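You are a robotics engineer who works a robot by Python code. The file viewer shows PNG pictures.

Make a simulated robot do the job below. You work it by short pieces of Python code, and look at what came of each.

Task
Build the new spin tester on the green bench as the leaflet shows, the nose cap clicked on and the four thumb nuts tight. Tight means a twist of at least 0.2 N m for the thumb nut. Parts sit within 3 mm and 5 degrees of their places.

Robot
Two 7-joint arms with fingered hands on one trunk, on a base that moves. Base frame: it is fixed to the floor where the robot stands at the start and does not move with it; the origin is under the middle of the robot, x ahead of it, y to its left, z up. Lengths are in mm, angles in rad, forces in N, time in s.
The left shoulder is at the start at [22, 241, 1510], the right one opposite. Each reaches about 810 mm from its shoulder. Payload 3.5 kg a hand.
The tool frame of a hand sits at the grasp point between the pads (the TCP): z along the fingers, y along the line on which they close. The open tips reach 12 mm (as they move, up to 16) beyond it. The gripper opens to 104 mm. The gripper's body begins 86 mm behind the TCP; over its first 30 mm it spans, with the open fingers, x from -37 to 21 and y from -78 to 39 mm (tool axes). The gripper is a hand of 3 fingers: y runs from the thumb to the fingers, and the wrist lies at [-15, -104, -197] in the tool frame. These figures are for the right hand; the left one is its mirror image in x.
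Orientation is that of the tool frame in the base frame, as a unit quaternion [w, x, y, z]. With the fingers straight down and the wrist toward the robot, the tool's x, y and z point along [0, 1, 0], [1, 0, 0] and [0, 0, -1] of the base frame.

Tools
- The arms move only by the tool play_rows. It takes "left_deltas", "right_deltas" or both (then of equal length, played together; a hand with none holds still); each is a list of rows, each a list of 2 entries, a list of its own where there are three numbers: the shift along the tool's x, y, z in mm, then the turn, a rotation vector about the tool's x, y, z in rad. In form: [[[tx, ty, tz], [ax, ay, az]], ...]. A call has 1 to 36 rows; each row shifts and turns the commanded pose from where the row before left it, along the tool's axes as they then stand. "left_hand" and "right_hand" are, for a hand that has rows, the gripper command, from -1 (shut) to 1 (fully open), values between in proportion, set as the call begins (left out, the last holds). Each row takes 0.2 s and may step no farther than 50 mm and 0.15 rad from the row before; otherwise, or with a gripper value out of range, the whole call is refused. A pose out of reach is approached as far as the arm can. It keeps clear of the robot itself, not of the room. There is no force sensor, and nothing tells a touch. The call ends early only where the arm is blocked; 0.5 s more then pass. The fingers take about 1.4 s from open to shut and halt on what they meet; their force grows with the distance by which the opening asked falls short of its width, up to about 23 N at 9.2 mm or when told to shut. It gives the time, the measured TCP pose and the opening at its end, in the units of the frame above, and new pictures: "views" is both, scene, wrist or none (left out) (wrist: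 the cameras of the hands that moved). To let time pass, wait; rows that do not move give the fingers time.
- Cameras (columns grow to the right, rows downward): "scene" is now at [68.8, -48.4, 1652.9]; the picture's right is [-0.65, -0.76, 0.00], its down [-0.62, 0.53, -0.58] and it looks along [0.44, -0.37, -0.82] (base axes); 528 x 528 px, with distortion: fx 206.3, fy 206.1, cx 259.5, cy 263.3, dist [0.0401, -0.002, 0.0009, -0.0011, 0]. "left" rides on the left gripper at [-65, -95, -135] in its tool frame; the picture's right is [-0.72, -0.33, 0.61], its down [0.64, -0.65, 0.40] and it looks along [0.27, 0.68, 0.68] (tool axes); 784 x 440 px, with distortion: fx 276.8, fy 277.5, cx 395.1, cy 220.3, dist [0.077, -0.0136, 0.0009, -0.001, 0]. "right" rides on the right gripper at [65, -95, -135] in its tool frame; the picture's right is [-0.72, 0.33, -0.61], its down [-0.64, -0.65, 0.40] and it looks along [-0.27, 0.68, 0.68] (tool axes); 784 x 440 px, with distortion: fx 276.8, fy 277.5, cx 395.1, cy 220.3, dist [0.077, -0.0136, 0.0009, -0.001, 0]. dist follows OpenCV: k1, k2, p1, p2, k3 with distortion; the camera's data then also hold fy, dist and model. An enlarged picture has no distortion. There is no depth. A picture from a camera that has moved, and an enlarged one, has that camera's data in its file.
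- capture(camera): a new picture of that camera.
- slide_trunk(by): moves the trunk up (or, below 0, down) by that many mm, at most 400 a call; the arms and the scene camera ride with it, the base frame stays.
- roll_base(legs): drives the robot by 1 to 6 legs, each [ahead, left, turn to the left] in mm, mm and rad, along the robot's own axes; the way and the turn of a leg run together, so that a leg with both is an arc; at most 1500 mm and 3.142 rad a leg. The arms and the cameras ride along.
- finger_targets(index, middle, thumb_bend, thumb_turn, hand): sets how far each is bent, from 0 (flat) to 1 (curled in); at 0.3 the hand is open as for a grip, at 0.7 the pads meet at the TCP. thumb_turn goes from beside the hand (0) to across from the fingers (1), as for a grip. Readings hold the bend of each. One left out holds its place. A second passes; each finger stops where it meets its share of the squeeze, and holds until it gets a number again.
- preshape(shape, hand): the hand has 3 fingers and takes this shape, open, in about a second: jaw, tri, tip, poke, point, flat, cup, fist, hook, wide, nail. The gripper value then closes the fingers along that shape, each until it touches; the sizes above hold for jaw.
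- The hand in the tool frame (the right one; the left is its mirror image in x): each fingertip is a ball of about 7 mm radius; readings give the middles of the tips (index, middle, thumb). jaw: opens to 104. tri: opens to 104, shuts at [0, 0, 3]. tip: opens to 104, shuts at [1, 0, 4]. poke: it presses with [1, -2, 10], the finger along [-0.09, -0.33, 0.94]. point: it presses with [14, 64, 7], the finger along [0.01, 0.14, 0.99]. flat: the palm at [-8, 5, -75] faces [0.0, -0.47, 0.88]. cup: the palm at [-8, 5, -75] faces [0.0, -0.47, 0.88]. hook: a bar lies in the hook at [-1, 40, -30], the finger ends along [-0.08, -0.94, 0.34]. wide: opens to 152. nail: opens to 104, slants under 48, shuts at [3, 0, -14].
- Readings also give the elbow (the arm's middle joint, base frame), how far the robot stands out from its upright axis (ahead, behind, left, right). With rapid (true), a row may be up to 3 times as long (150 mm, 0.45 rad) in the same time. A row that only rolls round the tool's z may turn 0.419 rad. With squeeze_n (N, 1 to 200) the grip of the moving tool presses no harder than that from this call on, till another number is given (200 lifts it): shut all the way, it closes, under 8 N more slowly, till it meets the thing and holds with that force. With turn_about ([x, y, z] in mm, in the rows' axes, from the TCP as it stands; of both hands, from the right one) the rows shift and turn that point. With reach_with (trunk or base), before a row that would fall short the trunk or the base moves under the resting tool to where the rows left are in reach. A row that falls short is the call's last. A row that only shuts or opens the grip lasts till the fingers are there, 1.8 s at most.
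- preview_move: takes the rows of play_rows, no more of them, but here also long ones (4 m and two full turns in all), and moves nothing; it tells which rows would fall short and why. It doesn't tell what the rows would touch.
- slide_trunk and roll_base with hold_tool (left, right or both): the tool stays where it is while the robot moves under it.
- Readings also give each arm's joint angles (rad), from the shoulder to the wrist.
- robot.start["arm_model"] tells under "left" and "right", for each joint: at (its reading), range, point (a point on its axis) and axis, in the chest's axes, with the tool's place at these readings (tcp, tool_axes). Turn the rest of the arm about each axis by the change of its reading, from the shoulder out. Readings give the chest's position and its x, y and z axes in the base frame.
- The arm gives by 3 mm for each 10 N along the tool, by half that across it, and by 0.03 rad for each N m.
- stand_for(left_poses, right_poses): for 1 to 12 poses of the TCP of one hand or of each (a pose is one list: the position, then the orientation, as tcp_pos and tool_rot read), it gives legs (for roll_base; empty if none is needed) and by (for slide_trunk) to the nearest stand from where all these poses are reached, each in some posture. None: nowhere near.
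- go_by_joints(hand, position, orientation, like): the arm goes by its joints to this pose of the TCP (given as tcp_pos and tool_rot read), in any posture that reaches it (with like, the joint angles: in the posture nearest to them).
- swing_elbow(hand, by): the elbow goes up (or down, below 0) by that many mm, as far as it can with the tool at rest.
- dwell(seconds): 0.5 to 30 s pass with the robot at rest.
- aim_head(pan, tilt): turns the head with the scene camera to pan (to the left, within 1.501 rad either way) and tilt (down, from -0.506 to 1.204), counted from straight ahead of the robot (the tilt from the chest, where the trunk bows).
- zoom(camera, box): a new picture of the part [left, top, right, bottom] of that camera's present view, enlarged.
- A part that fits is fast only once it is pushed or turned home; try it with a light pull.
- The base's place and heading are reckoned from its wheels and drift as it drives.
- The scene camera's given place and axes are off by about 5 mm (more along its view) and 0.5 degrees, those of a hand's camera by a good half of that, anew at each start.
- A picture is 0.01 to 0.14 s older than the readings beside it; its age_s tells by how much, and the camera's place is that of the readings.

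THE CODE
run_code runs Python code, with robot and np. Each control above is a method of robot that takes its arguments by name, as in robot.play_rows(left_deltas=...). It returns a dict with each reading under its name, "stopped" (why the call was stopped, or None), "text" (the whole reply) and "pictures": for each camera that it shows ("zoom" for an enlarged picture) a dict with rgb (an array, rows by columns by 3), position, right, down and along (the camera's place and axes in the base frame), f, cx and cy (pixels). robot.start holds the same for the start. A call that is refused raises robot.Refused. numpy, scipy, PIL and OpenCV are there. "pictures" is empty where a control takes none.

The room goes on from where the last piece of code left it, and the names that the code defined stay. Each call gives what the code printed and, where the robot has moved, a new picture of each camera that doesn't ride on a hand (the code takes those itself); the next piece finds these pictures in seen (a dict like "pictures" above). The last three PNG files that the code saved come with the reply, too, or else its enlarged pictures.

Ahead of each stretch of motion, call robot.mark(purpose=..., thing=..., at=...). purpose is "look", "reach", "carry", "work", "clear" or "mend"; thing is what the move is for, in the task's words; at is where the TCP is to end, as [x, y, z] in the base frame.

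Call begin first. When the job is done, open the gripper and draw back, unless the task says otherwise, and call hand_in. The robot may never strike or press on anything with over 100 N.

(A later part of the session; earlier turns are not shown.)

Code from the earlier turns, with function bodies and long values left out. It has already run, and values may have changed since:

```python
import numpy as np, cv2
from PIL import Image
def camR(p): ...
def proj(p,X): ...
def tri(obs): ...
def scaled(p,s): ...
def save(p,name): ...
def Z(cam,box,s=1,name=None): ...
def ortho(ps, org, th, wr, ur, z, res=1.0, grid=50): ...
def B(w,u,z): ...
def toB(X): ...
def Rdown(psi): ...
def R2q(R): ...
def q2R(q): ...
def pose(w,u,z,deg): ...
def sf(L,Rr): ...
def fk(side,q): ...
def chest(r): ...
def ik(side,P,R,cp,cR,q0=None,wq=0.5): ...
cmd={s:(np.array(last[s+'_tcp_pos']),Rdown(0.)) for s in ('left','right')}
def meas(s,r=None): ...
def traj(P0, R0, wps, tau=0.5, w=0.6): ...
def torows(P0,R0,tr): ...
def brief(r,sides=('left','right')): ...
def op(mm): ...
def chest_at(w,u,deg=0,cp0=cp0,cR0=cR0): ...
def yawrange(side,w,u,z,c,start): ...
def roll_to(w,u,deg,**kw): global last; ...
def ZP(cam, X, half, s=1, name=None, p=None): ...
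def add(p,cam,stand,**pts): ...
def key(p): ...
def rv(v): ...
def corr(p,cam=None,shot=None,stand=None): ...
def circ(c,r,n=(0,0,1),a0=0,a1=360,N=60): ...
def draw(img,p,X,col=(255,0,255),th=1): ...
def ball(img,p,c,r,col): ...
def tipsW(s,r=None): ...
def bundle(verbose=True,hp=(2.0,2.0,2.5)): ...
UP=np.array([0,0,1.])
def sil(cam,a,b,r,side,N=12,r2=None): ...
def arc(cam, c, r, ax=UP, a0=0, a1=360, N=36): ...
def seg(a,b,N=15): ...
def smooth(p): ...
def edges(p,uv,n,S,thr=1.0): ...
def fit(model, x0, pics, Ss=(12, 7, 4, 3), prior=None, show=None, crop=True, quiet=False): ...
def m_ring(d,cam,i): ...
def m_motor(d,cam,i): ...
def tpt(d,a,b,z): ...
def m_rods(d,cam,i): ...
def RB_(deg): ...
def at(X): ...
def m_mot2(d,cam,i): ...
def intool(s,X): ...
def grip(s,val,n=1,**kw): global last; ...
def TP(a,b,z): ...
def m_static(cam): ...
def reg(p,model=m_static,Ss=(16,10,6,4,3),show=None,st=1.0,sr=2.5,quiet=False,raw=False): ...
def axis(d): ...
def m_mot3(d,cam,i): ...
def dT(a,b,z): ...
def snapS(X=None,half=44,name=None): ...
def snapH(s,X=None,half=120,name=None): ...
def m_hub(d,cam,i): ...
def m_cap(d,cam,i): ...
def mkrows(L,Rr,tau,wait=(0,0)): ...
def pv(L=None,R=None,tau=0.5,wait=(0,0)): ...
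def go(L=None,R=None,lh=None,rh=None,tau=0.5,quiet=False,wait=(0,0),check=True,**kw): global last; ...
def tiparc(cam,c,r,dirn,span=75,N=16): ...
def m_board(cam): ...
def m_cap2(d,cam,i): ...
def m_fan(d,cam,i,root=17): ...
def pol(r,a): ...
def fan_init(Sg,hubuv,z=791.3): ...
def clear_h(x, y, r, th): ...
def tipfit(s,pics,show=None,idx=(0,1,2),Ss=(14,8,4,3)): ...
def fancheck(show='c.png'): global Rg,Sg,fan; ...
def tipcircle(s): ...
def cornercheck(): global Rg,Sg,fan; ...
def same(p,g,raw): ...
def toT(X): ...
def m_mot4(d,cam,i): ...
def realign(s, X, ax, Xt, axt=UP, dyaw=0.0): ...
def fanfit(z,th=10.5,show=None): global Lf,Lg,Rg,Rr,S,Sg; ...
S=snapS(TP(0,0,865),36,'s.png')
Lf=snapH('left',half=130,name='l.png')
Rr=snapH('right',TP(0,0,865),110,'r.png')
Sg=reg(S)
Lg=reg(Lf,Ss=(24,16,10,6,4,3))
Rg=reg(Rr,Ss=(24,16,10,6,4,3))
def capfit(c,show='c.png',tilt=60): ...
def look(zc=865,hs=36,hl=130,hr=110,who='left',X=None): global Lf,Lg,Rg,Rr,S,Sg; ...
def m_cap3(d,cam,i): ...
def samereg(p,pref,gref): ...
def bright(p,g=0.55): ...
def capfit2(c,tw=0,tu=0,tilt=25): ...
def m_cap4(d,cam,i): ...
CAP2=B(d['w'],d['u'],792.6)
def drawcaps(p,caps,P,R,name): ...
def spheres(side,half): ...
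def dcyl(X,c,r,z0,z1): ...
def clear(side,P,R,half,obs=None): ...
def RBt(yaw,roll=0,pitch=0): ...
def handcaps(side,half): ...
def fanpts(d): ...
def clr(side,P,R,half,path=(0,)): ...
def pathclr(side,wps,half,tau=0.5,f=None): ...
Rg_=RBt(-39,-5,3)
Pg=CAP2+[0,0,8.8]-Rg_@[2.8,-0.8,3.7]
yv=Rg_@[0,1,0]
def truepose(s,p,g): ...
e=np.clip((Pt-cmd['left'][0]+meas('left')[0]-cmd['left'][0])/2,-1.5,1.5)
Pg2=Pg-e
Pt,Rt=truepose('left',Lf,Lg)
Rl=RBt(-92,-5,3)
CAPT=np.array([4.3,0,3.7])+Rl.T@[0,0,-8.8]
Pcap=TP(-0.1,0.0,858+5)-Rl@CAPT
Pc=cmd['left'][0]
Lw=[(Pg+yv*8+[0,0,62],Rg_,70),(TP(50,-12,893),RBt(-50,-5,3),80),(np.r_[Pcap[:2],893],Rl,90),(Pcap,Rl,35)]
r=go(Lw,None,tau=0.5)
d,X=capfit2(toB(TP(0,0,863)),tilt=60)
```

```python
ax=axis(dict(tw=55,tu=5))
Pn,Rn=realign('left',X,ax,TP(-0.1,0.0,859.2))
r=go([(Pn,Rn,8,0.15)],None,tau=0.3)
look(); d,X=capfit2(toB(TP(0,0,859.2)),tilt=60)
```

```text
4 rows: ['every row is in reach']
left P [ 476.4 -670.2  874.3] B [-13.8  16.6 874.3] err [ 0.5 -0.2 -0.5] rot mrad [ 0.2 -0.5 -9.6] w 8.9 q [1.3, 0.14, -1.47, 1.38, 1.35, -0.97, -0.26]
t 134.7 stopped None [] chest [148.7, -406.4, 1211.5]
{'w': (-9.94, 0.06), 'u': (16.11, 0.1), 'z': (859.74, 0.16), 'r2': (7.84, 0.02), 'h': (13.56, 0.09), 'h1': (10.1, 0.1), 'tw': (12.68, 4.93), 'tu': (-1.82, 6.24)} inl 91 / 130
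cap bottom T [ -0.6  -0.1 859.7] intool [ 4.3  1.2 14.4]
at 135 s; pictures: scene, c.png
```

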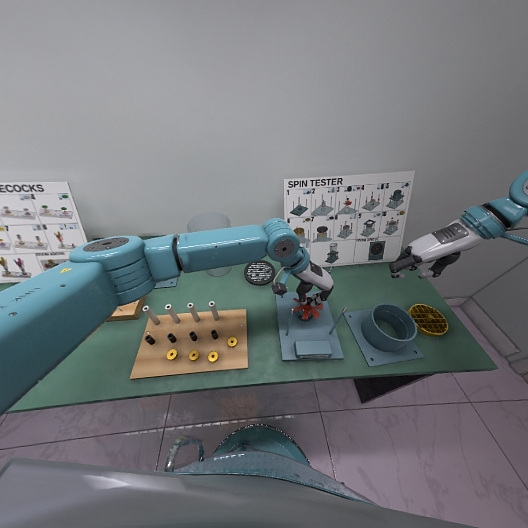

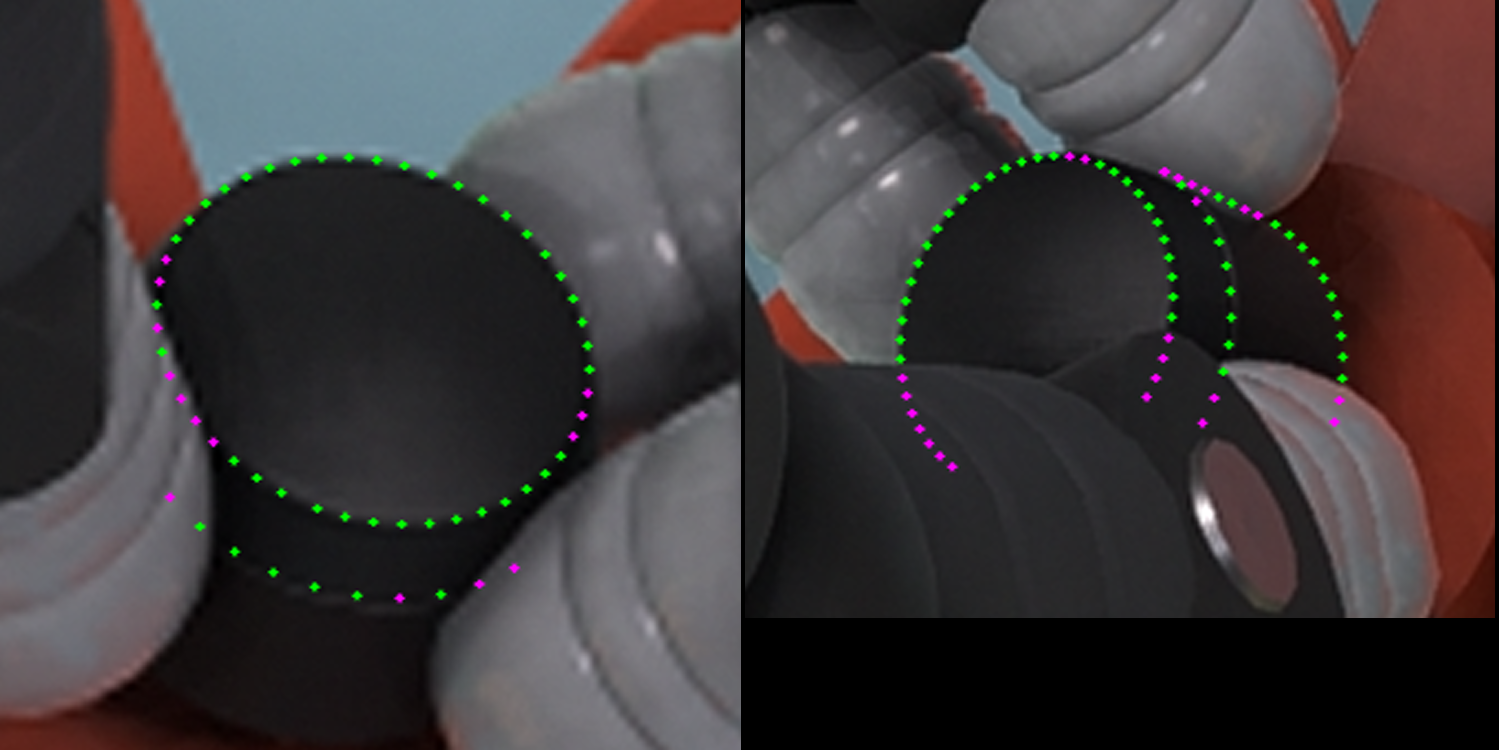

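```python
Pc=cmd['left'][0]
r=go([(Pc+dT(0.35,0.1,-0.8),None,5),(Pc+dT(0.35,0.1,-5.4),None,9)],None,tau=0.3)
look(); d,X=capfit2(toB(TP(0,0,854.3)),tilt=60)
```

```text
5 rows: ['every row is in reach']
left P [ 476.1 -670.1  868.6] B [-14.1  16.6 868.6] err [-0.2 -0.1 -0.8] rot mrad [ 2.5  1.1 -7.6] w 9.0 q [1.29, 0.14, -1.47, 1.37, 1.35, -0.97, -0.26]
t 135.8 stopped None [] chest [148.8, -406.7, 1211.5]
{'w': (-9.69, 0.07), 'u': (16.01, 0.12), 'z': (855.27, 0.16), 'r2': (7.77, 0.02), 'h': (13.57, 0.09), 'h1': (10.09, 0.1), 'tw': (-14.64, 5.15), 'tu': (-7.81, 6.62)} inl 90 / 130
cap bottom T [ -0.3  -0.2 855.3] intool [ 4.9  1.2 13.1]
at 136 s; pictures: scene, c.png
```

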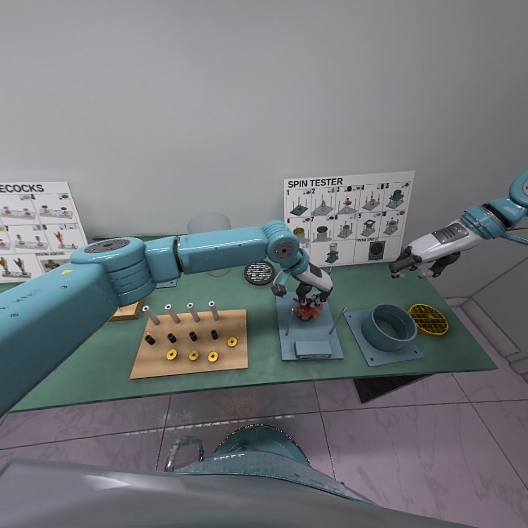

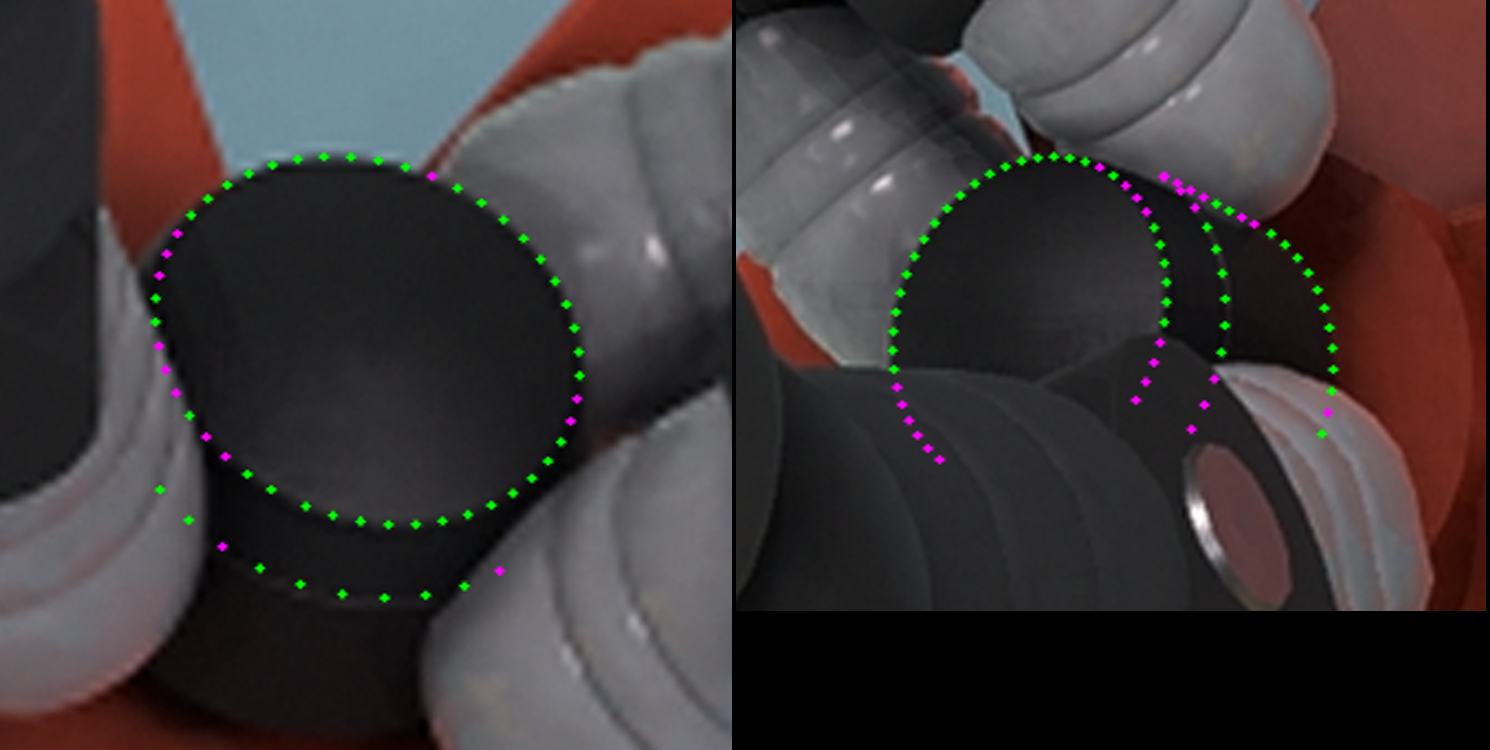

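```python
Pc=cmd['left'][0]
robot.mark(purpose='work',thing='nose cap',at=at(Pc+[0,0,-10]))
r=go([(Pc+dT(0.1,0.1,-2),None,6)],None,tau=0.2)
r=go([(Pc+dT(0.1,0.1,-9.5),None,8)],None,tau=0.3,lh=-1,squeeze_n=200,wait=(1,0))
look(); d,X=capfit2(toB(TP(0,0,851)),tilt=40)
print(r['left_fingertips']); Pt,Rt=truepose('left',Lf,Lg); print('true-cmd',Pt-cmd['left'][0],Pt[2]); save(S,'s.png')
```

```text
3 rows: ['every row is in reach']
left P [ 476.5 -669.1  868.3] B [-14.   17.7 868.3] err [0.1 0.9 0.9] rot mrad [ 2.5  1.1 -7.6] w 9.0 q [1.29, 0.14, -1.47, 1.36, 1.35, -0.96, -0.27]
t 136.6 stopped None [] chest [148.6, -406.6, 1211.5]
8 rows: ['every row is in reach']
left P [ 475.8 -671.3  863.9] B [-14.1  15.4 863.9] err [-0.6 -1.3  4. ] rot mrad [-5.7  0.4 -7.5] w 7.5 q [1.28, 0.14, -1.47, 1.36, 1.35, -0.96, -0.28]
t 138.7 stopped None [] chest [148.1, -406.2, 1211.6]
{'w': (-6.81, 0.07), 'u': (15.98, 0.14), 'z': (851.24, 0.18), 'r2': (8.25, 0.03), 'h': (13.56, 0.11), 'h1': (10.23, 0.12), 'tw': (-168.22, 5.89), 'tu': (-41.46, 9.6)} inl 48 / 130
cap bottom T [  2.6  -0.1 851.2] intool [ 7.6 -0.2 12.5]
[[-5.9, 4.4, 3.8], [12.2, 12.4, 3.3], [-1.3, -9.5, 3.0]]
true-cmd [-1.3 -0.4  3.1] 862.9629644842802
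at 139 s; pictures: scene, c.png, s.png
```

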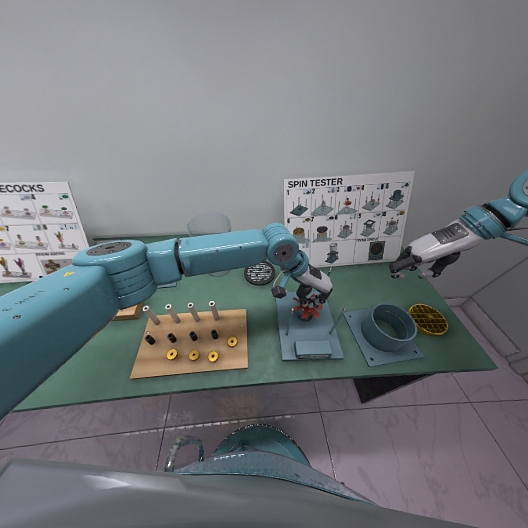

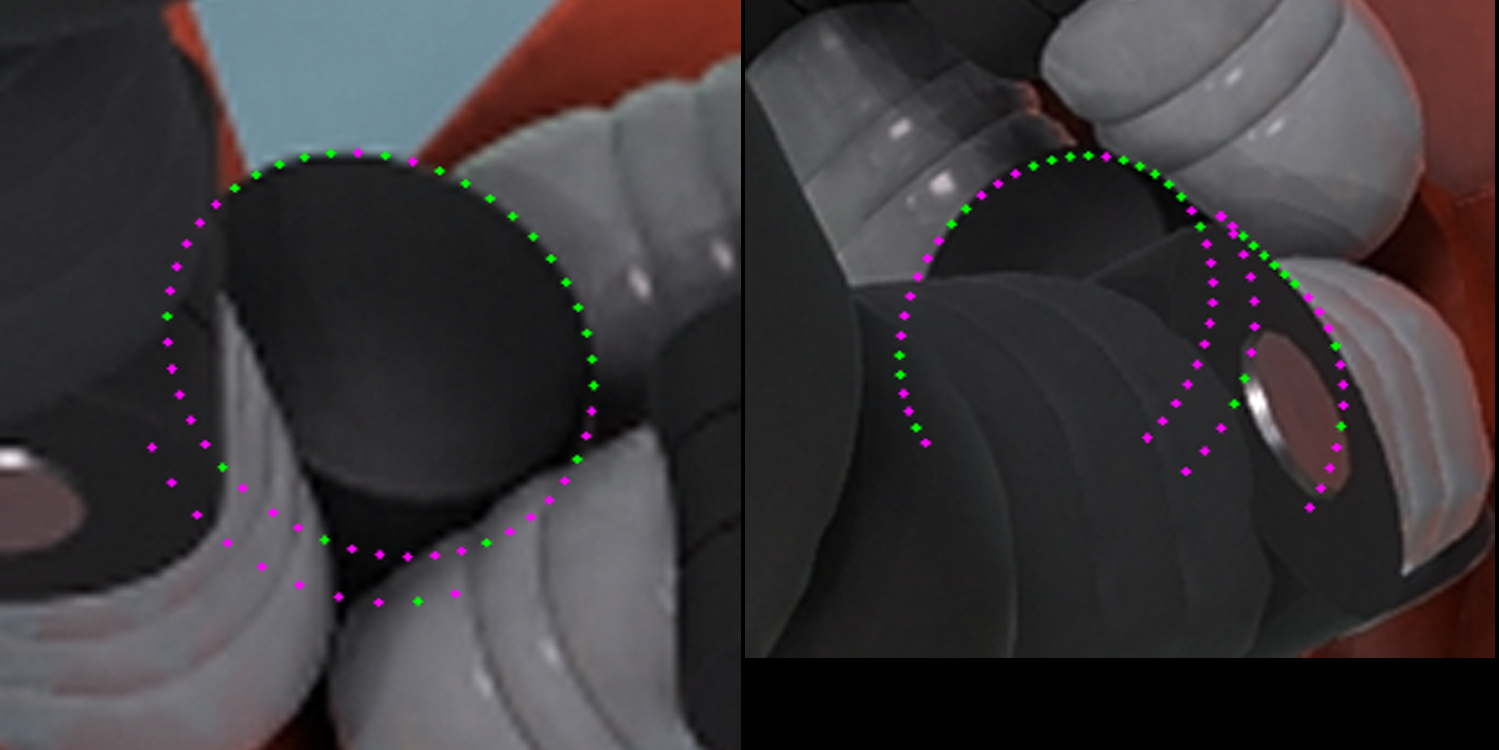

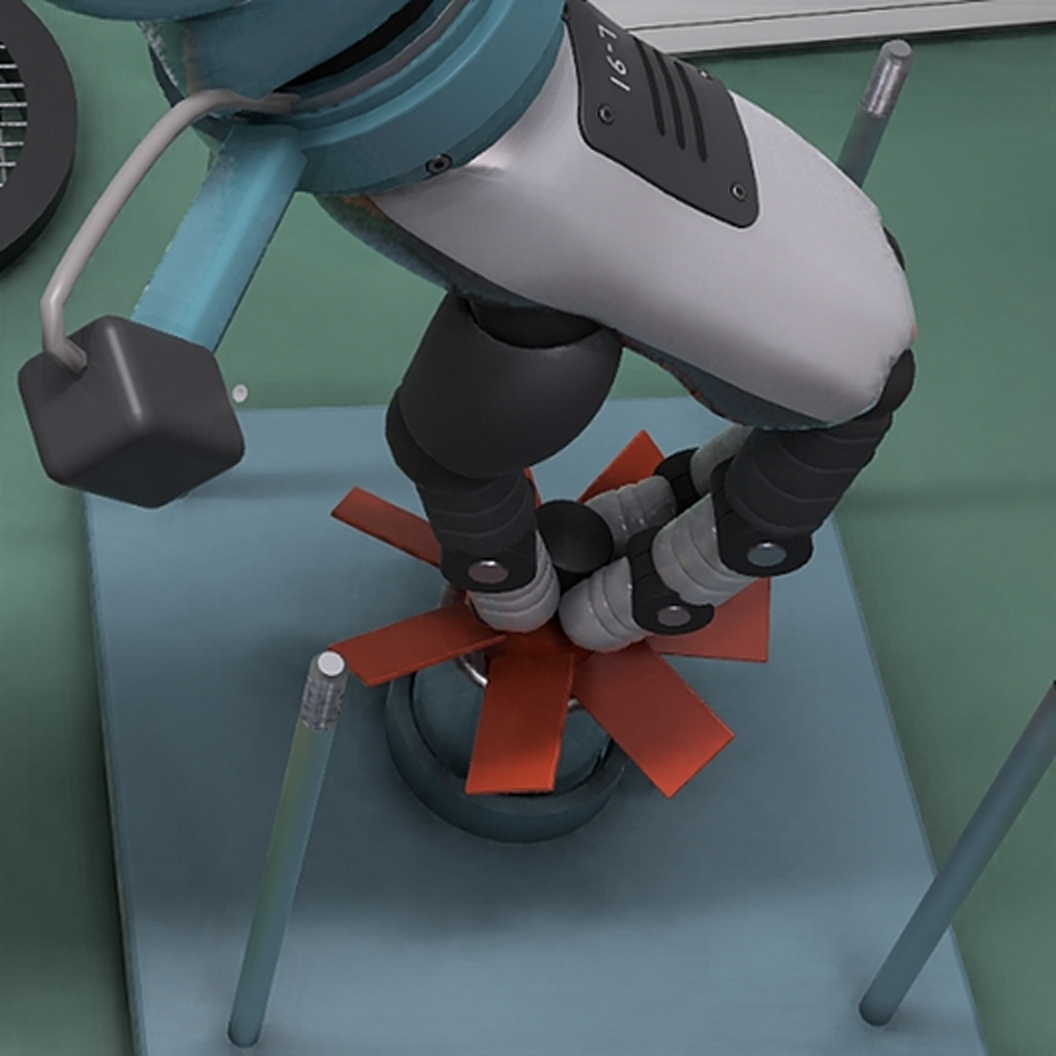

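```python
c=toB(TP(0,0,850))
F2=fit(m_fan,dict(w=c[0],u=c[1],z=850,th=3.8,tw=0,tu=0),[reg_ for reg_ in (Sg,Rg,Lg)],Ss=(24,14,8,5,3),prior=dict(tw=200,tu=200)); print(toT(B(F2['w'],F2['u'],F2['z'])))
Sz=ZP('scene',TP(0,0,858),14,2); Szg=samereg(Sz,S,Sg); Lz=ZP('left',TP(0,0,858),66,2); Lzg=samereg(Lz,Lf,Lg); Rz=ZP('right',TP(0,0,850),50,2); Rzg=samereg(Rz,Rr,Rg)
def overlay(p,curves,name,col=(255,255,0),g=0.6):
    im=(255*(p['rgb']/255.)**g).astype(np.uint8)
    for c in curves:
        uv=proj(p,c)
        for a in uv:
            if np.abs(a).max()<5000: cv2.circle(im,tuple(np.round(a*16).astype(int)),24,col,-1,cv2.LINE_AA,4)
    save(im,name)
def capc(p,z): return [arc(p['position'],TP(0,0,z+13.55),7.8,UP,0,350,36),arc(p['position'],TP(0,0,z),8.83,UP,-90,90,18),arc(p['position'],TP(0,0,850),14,UP,0,350,36)]
overlay(Szg,capc(Szg,850),'s.png'); overlay(Lzg,capc(Lzg,850),'l.png'); overlay(Rzg,capc(Rzg,850),'r.png')
```

```text
{'w': (-9.01, 0.02), 'u': (16.16, 0.02), 'z': (850.35, 0.03), 'th': (4.02, 0.04), 'tw': (6.34, 1.12), 'tu': (-30.44, 1.38)} inl 254 / 531
[  0.3  -0.  850.4]
at 139 s; pictures: s.png, l.png, r.png
```

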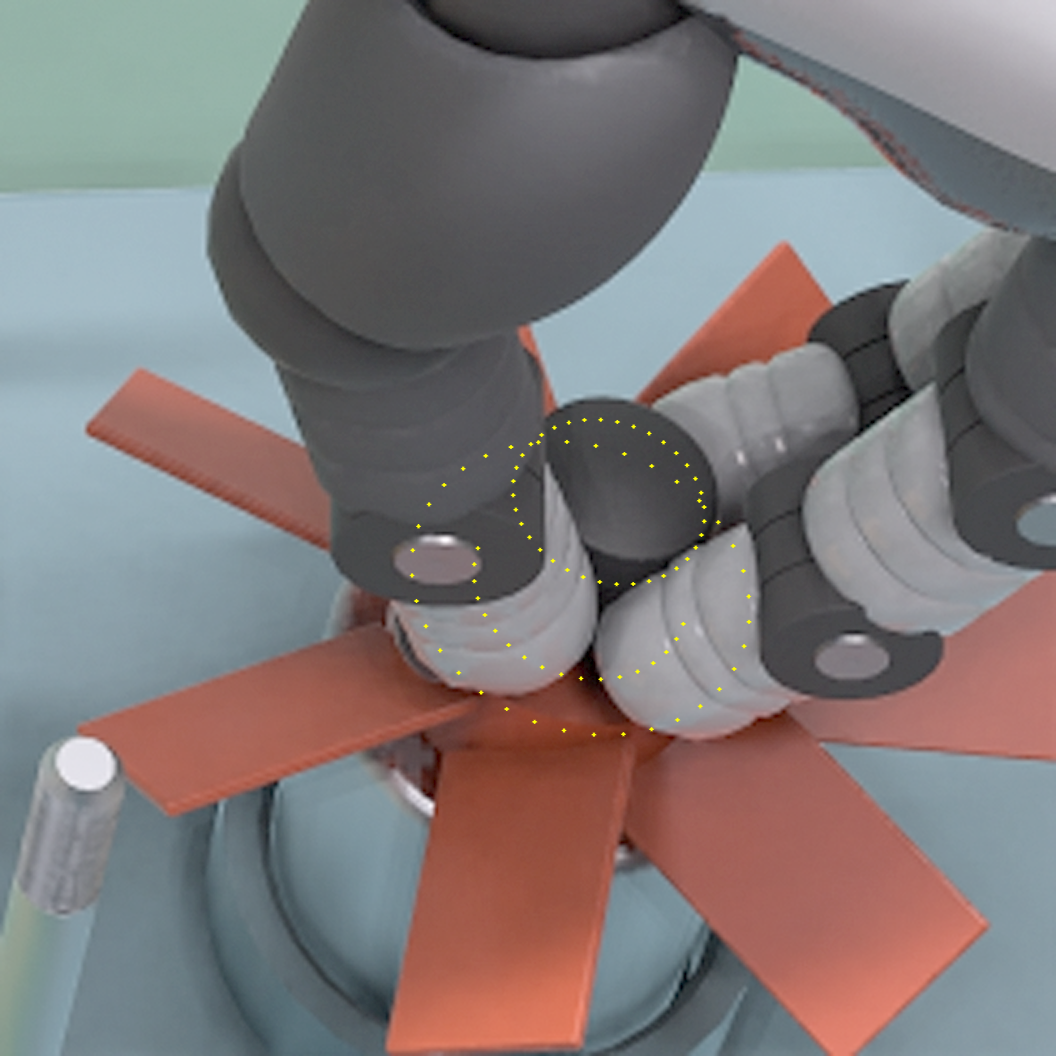

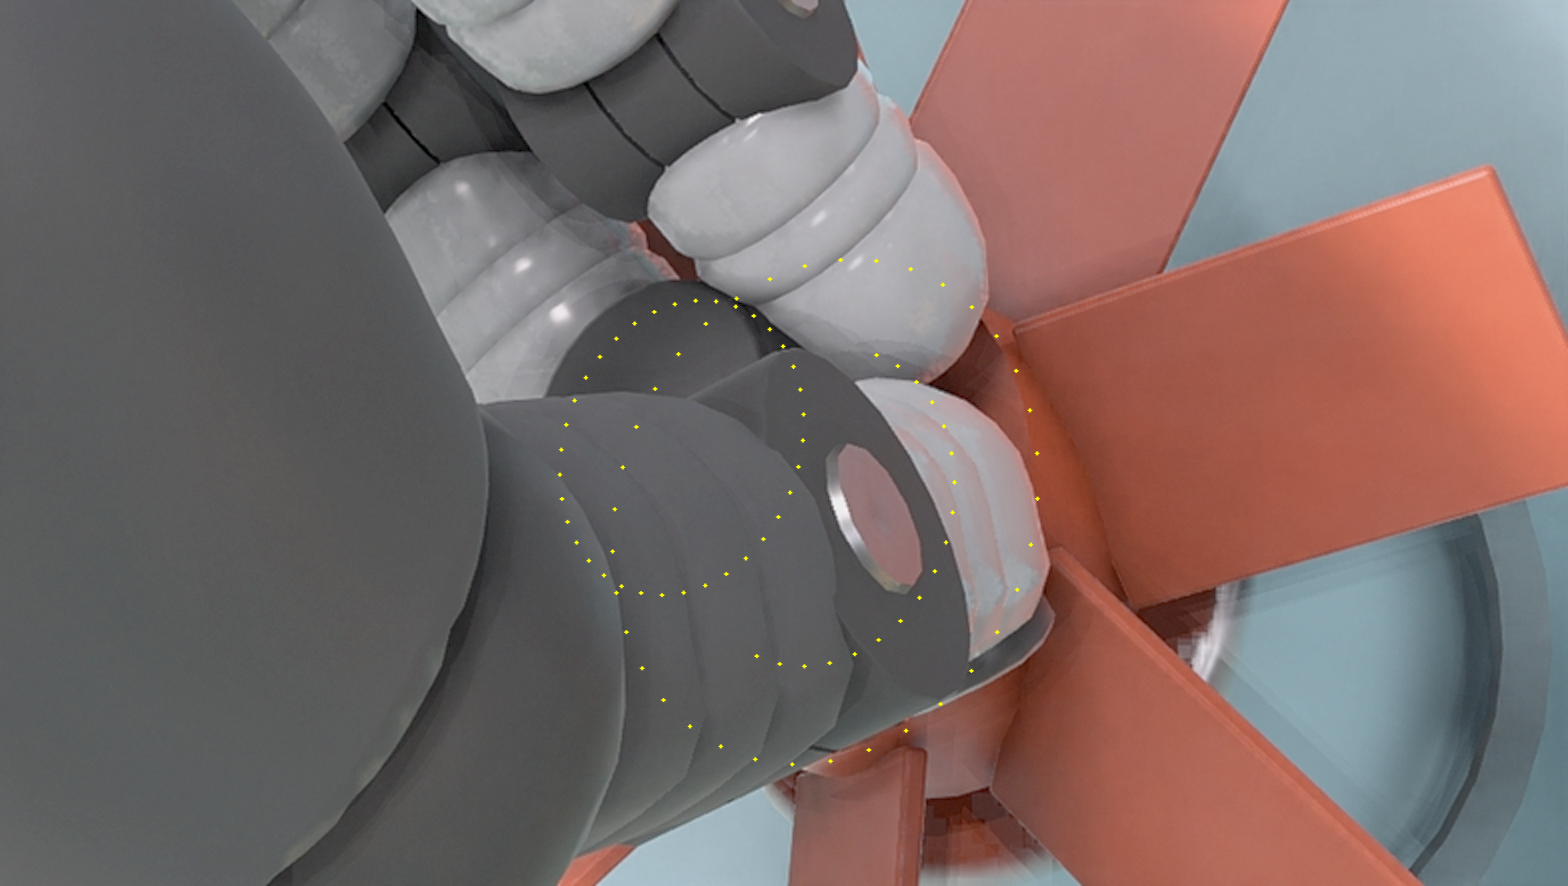

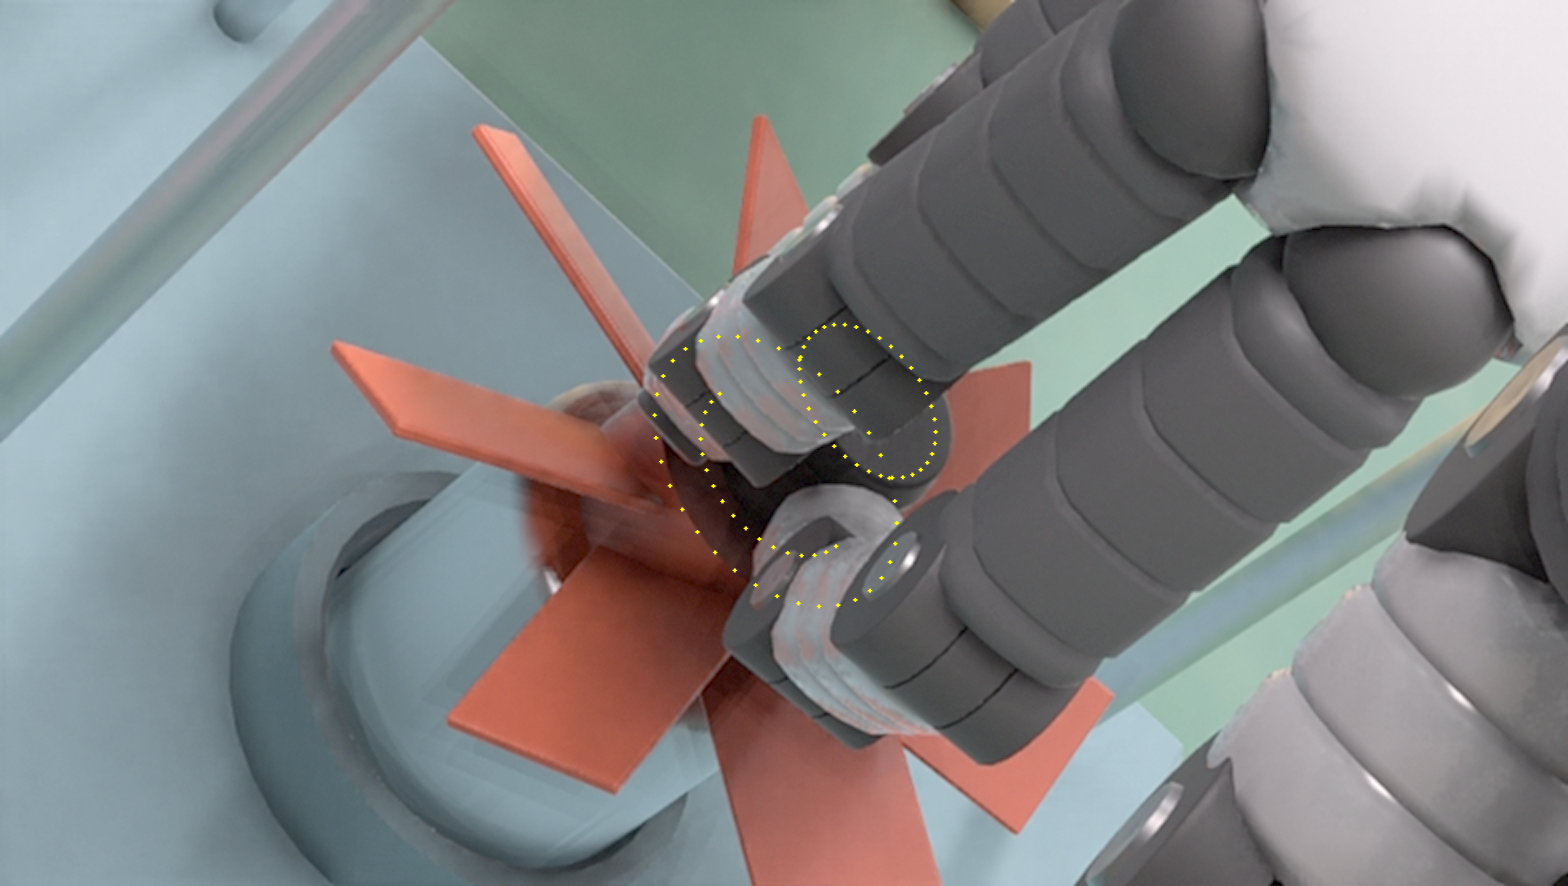

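```python
Pc=cmd['left'][0]
robot.mark(purpose='mend',thing='nose cap',at=at(Pc+[0,0,7]))
r=go([(Pc+[0,0,7.0],None,7)],None,tau=0.3,lh=-1,squeeze_n=3)
print(r['left_fingertips'])
def capview(z=850,c=858):
    global Szg,Lzg,Rzg
    look()
    Sz=ZP('scene',TP(0,0,c),14,2); Szg=samereg(Sz,S,Sg); Lz=ZP('left',TP(0,0,c),66,2); Lzg=samereg(Lz,Lf,Lg); Rz=ZP('right',TP(0,0,850),50,2); Rzg=samereg(Rz,Rr,Rg)
    overlay(Szg,capc(Szg,z),'s.png'); overlay(Lzg,capc(Lzg,z),'l.png'); overlay(Rzg,capc(Rzg,z),'r.png')
capview(854)
```

```text
7 rows: ['every row is in reach']
left P [ 474.9 -670.6  865.8] B [-15.1  15.8 865.8] err [-1.5 -0.6 -1.1] rot mrad [ 0.9  3.3 -5.5] w 10.3 q [1.28, 0.14, -1.47, 1.37, 1.35, -0.96, -0.27]
t 140.3 stopped None [] chest [148.7, -406.6, 1211.5]
[[-5.7, 8.0, 3.0], [10.9, 13.7, 4.0], [1.1, -11.9, 1.4]]
at 140 s; pictures: scene, s.png, l.png, r.png
```

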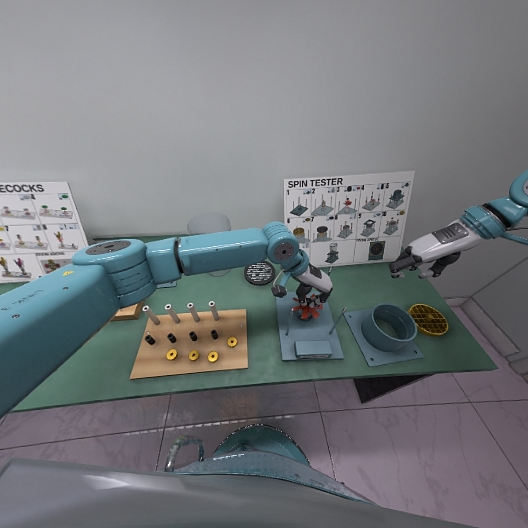

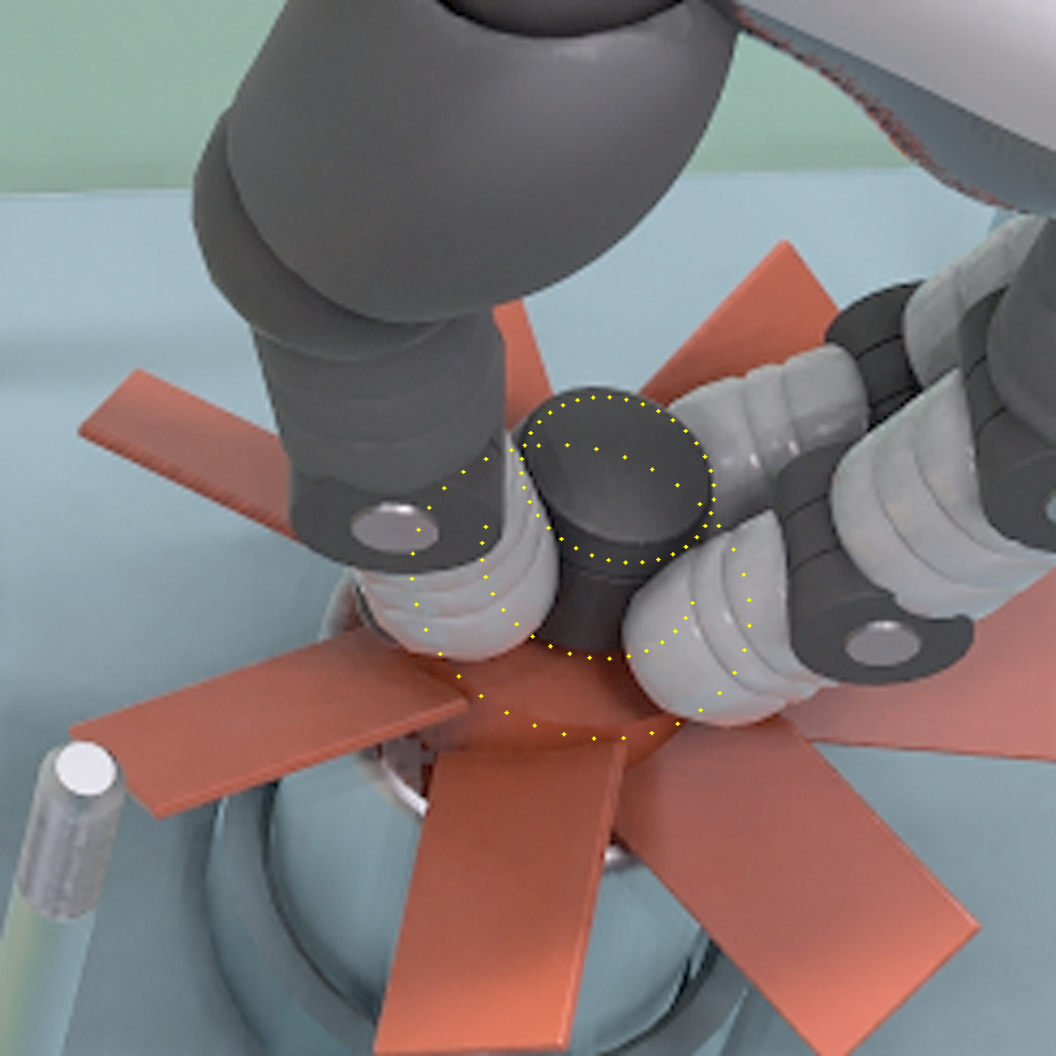

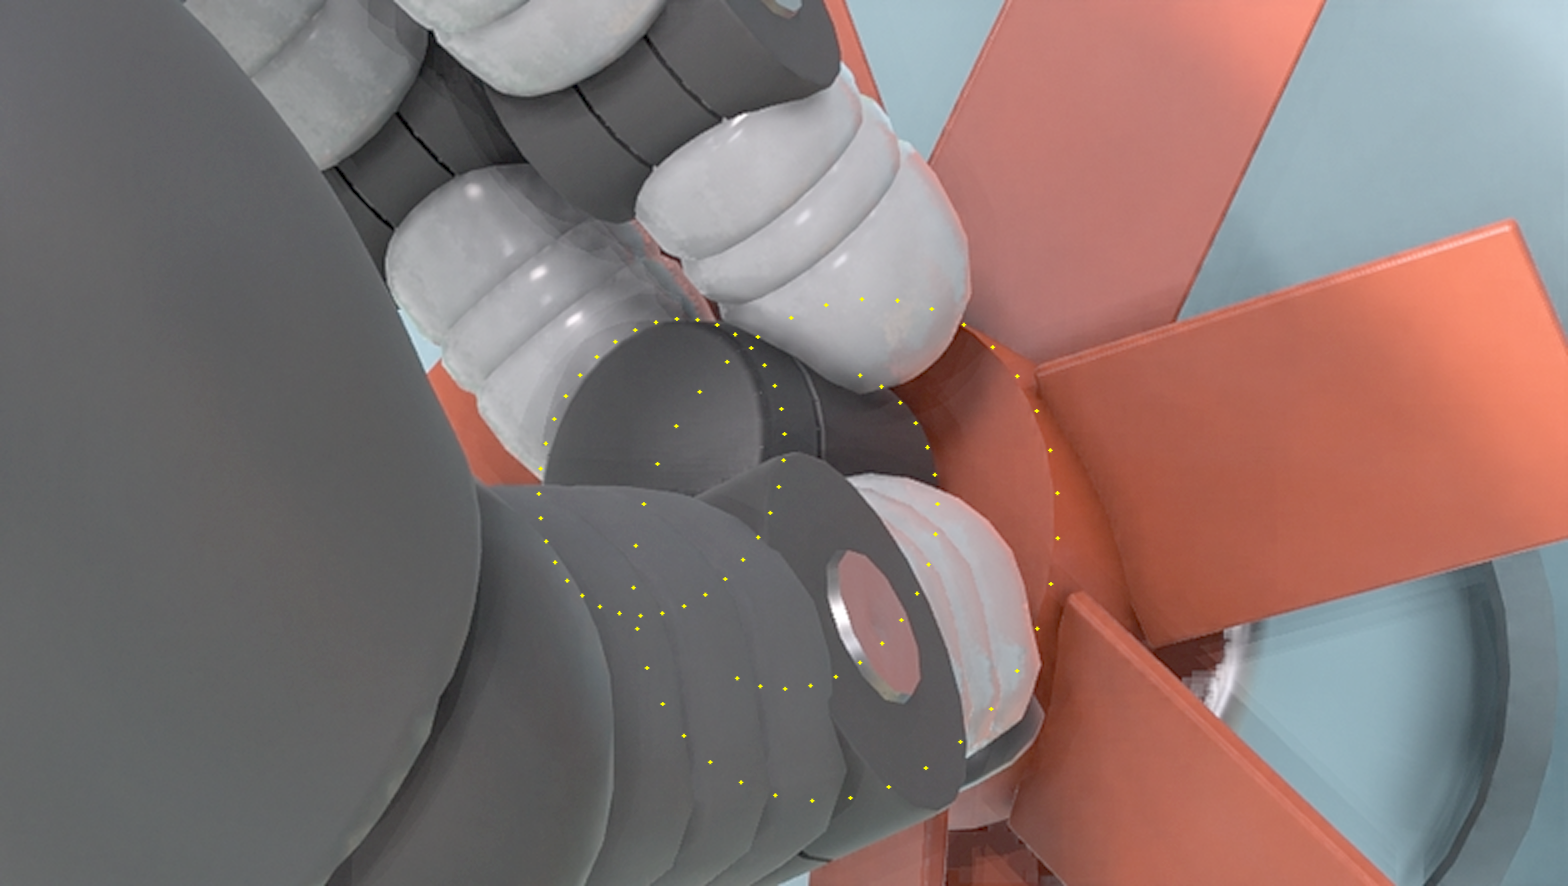

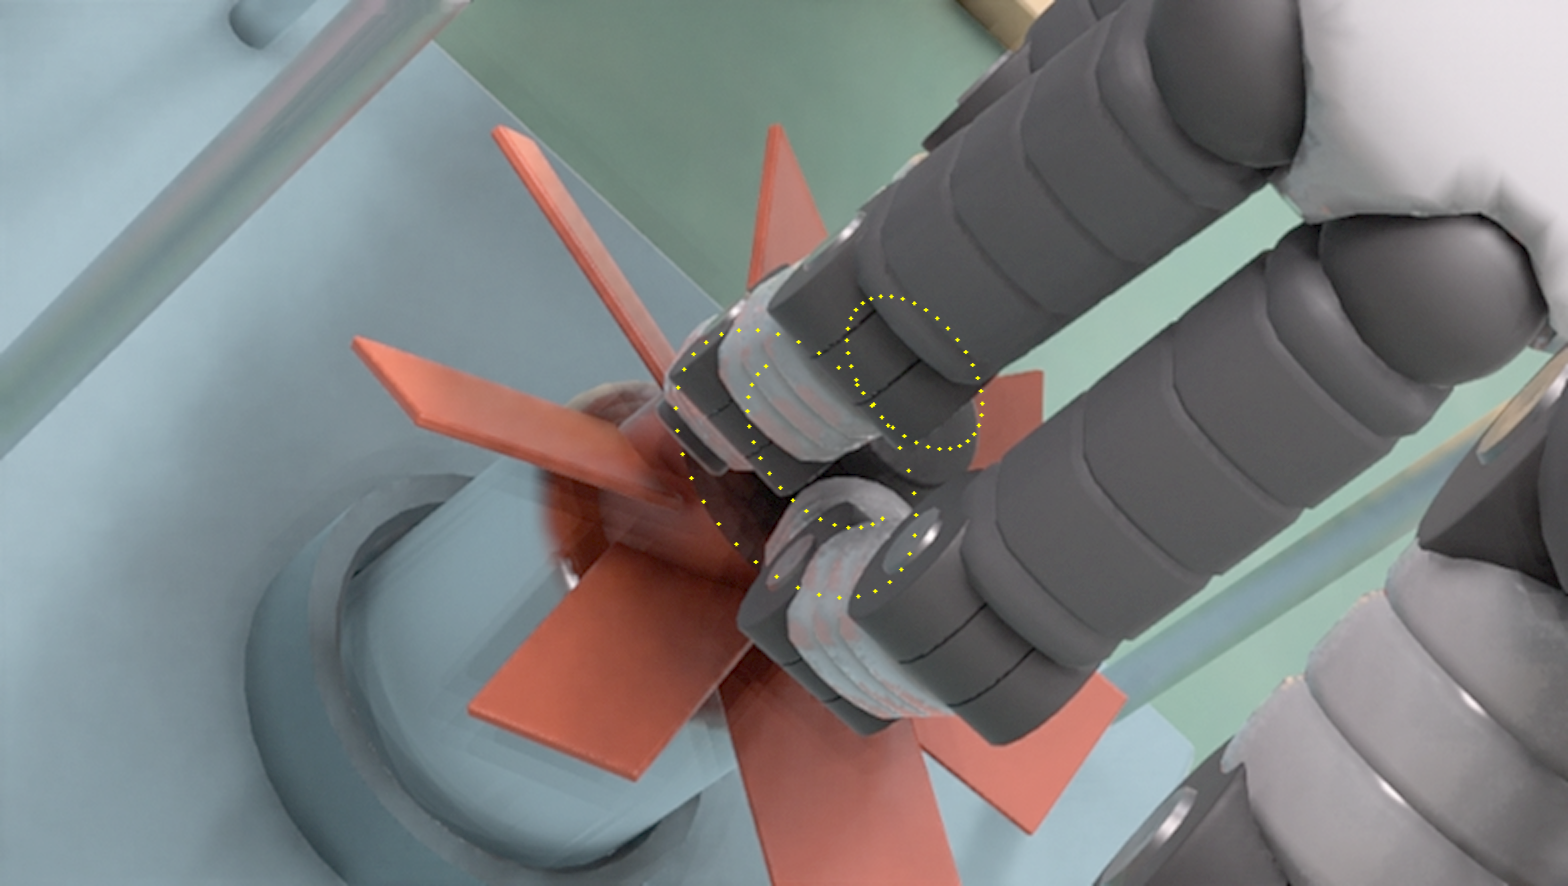

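```python
d,X=capfit2(toB(TP(1,0,852)),tw=100,tilt=100)
c=toB(TP(0,0,850))
F2=fit(m_fan,dict(w=c[0],u=c[1],z=850,th=3.8,tw=0,tu=0),[reg_ for reg_ in (Sg,Rg,Lg)],Ss=(24,14,8,5,3),prior=dict(tw=200,tu=200)); print(toT(B(F2['w'],F2['u'],F2['z'])))
```

```text
{'w': (-9.38, 0.07), 'u': (17.75, 0.1), 'z': (854.28, 0.15), 'r2': (8.03, 0.03), 'h': (13.64, 0.09), 'h1': (10.18, 0.1), 'tw': (68.43, 5.1), 'tu': (-127.27, 6.31)} inl 67 / 130
cap bottom T [ -0.1   1.6 854.3] intool [ 6.1 -1.5 11.4]
{'w': (-9.11, 0.02), 'u': (15.76, 0.02), 'z': (849.67, 0.03), 'th': (3.31, 0.04), 'tw': (7.97, 1.09), 'tu': (-2.47, 1.42)} inl 228 / 531
[  0.3  -0.4 849.7]
at 140 s; pictures: c.png
```

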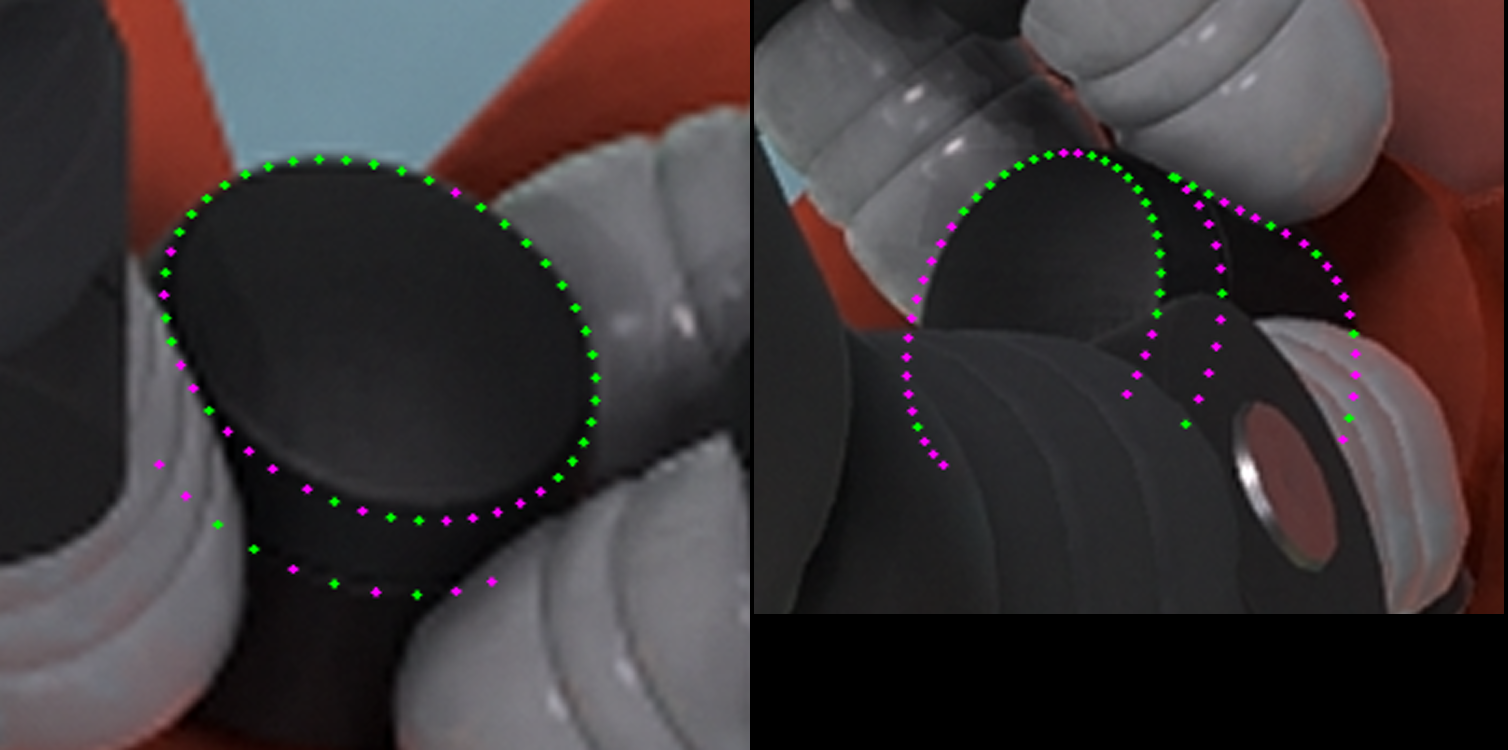

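```python
def m_cap5(d,cam,i):
    ax=axis(d); P=lambda h:B(d['w'],d['u'],d['z'])+ax*h
    if i==0: return [arc(cam,P(13.55),7.8,ax,-50,250,44),arc(cam,P(10.15),8.83,ax,-20,35,8)]
    if i==1: return [arc(cam,P(13.55),7.8,ax,10,190,30),arc(cam,P(10.15),8.83,ax,15,75,10),arc(cam,P(0),8.83,ax,25,75,10)]
    return [arc(cam,P(13.55),7.8,ax,60,130,12)]
for z0,tw0 in ((852.5,130),(851.5,150)):
    c=toB(TP(0,0,z0))
    d=fit(m_cap5,dict(w=c[0],u=c[1],z=z0,tw=tw0,tu=-30),[Szg,Lzg,Rzg],Ss=(16,10,6,4,3),prior=dict(tw=200,tu=200),show='c.png')
    X=B(d['w'],d['u'],d['z']); print(toT(X),toT(X+13.55*axis(d)))
im=Image.open('c.png'); im.resize((1900,int(im.size[1]*1900/im.size[0]))).save('c.png')
```

```text
{'w': (-9.99, 0.05), 'u': (17.44, 0.1), 'z': (854.32, 0.1), 'tw': (89.01, 2.46), 'tu': (-100.61, 5.27)} inl 60 / 114
[ -0.7   1.2 854.3] [  0.6  -0.1 867.8]
{'w': (-9.23, 0.04), 'u': (14.71, 0.08), 'z': (851.7, 0.06), 'tw': (153.22, 2.66), 'tu': (55.43, 5.8)} inl 46 / 114
[  0.2  -1.5 851.7] [  2.2  -0.6 865.1]
at 140 s; pictures: c.png
```

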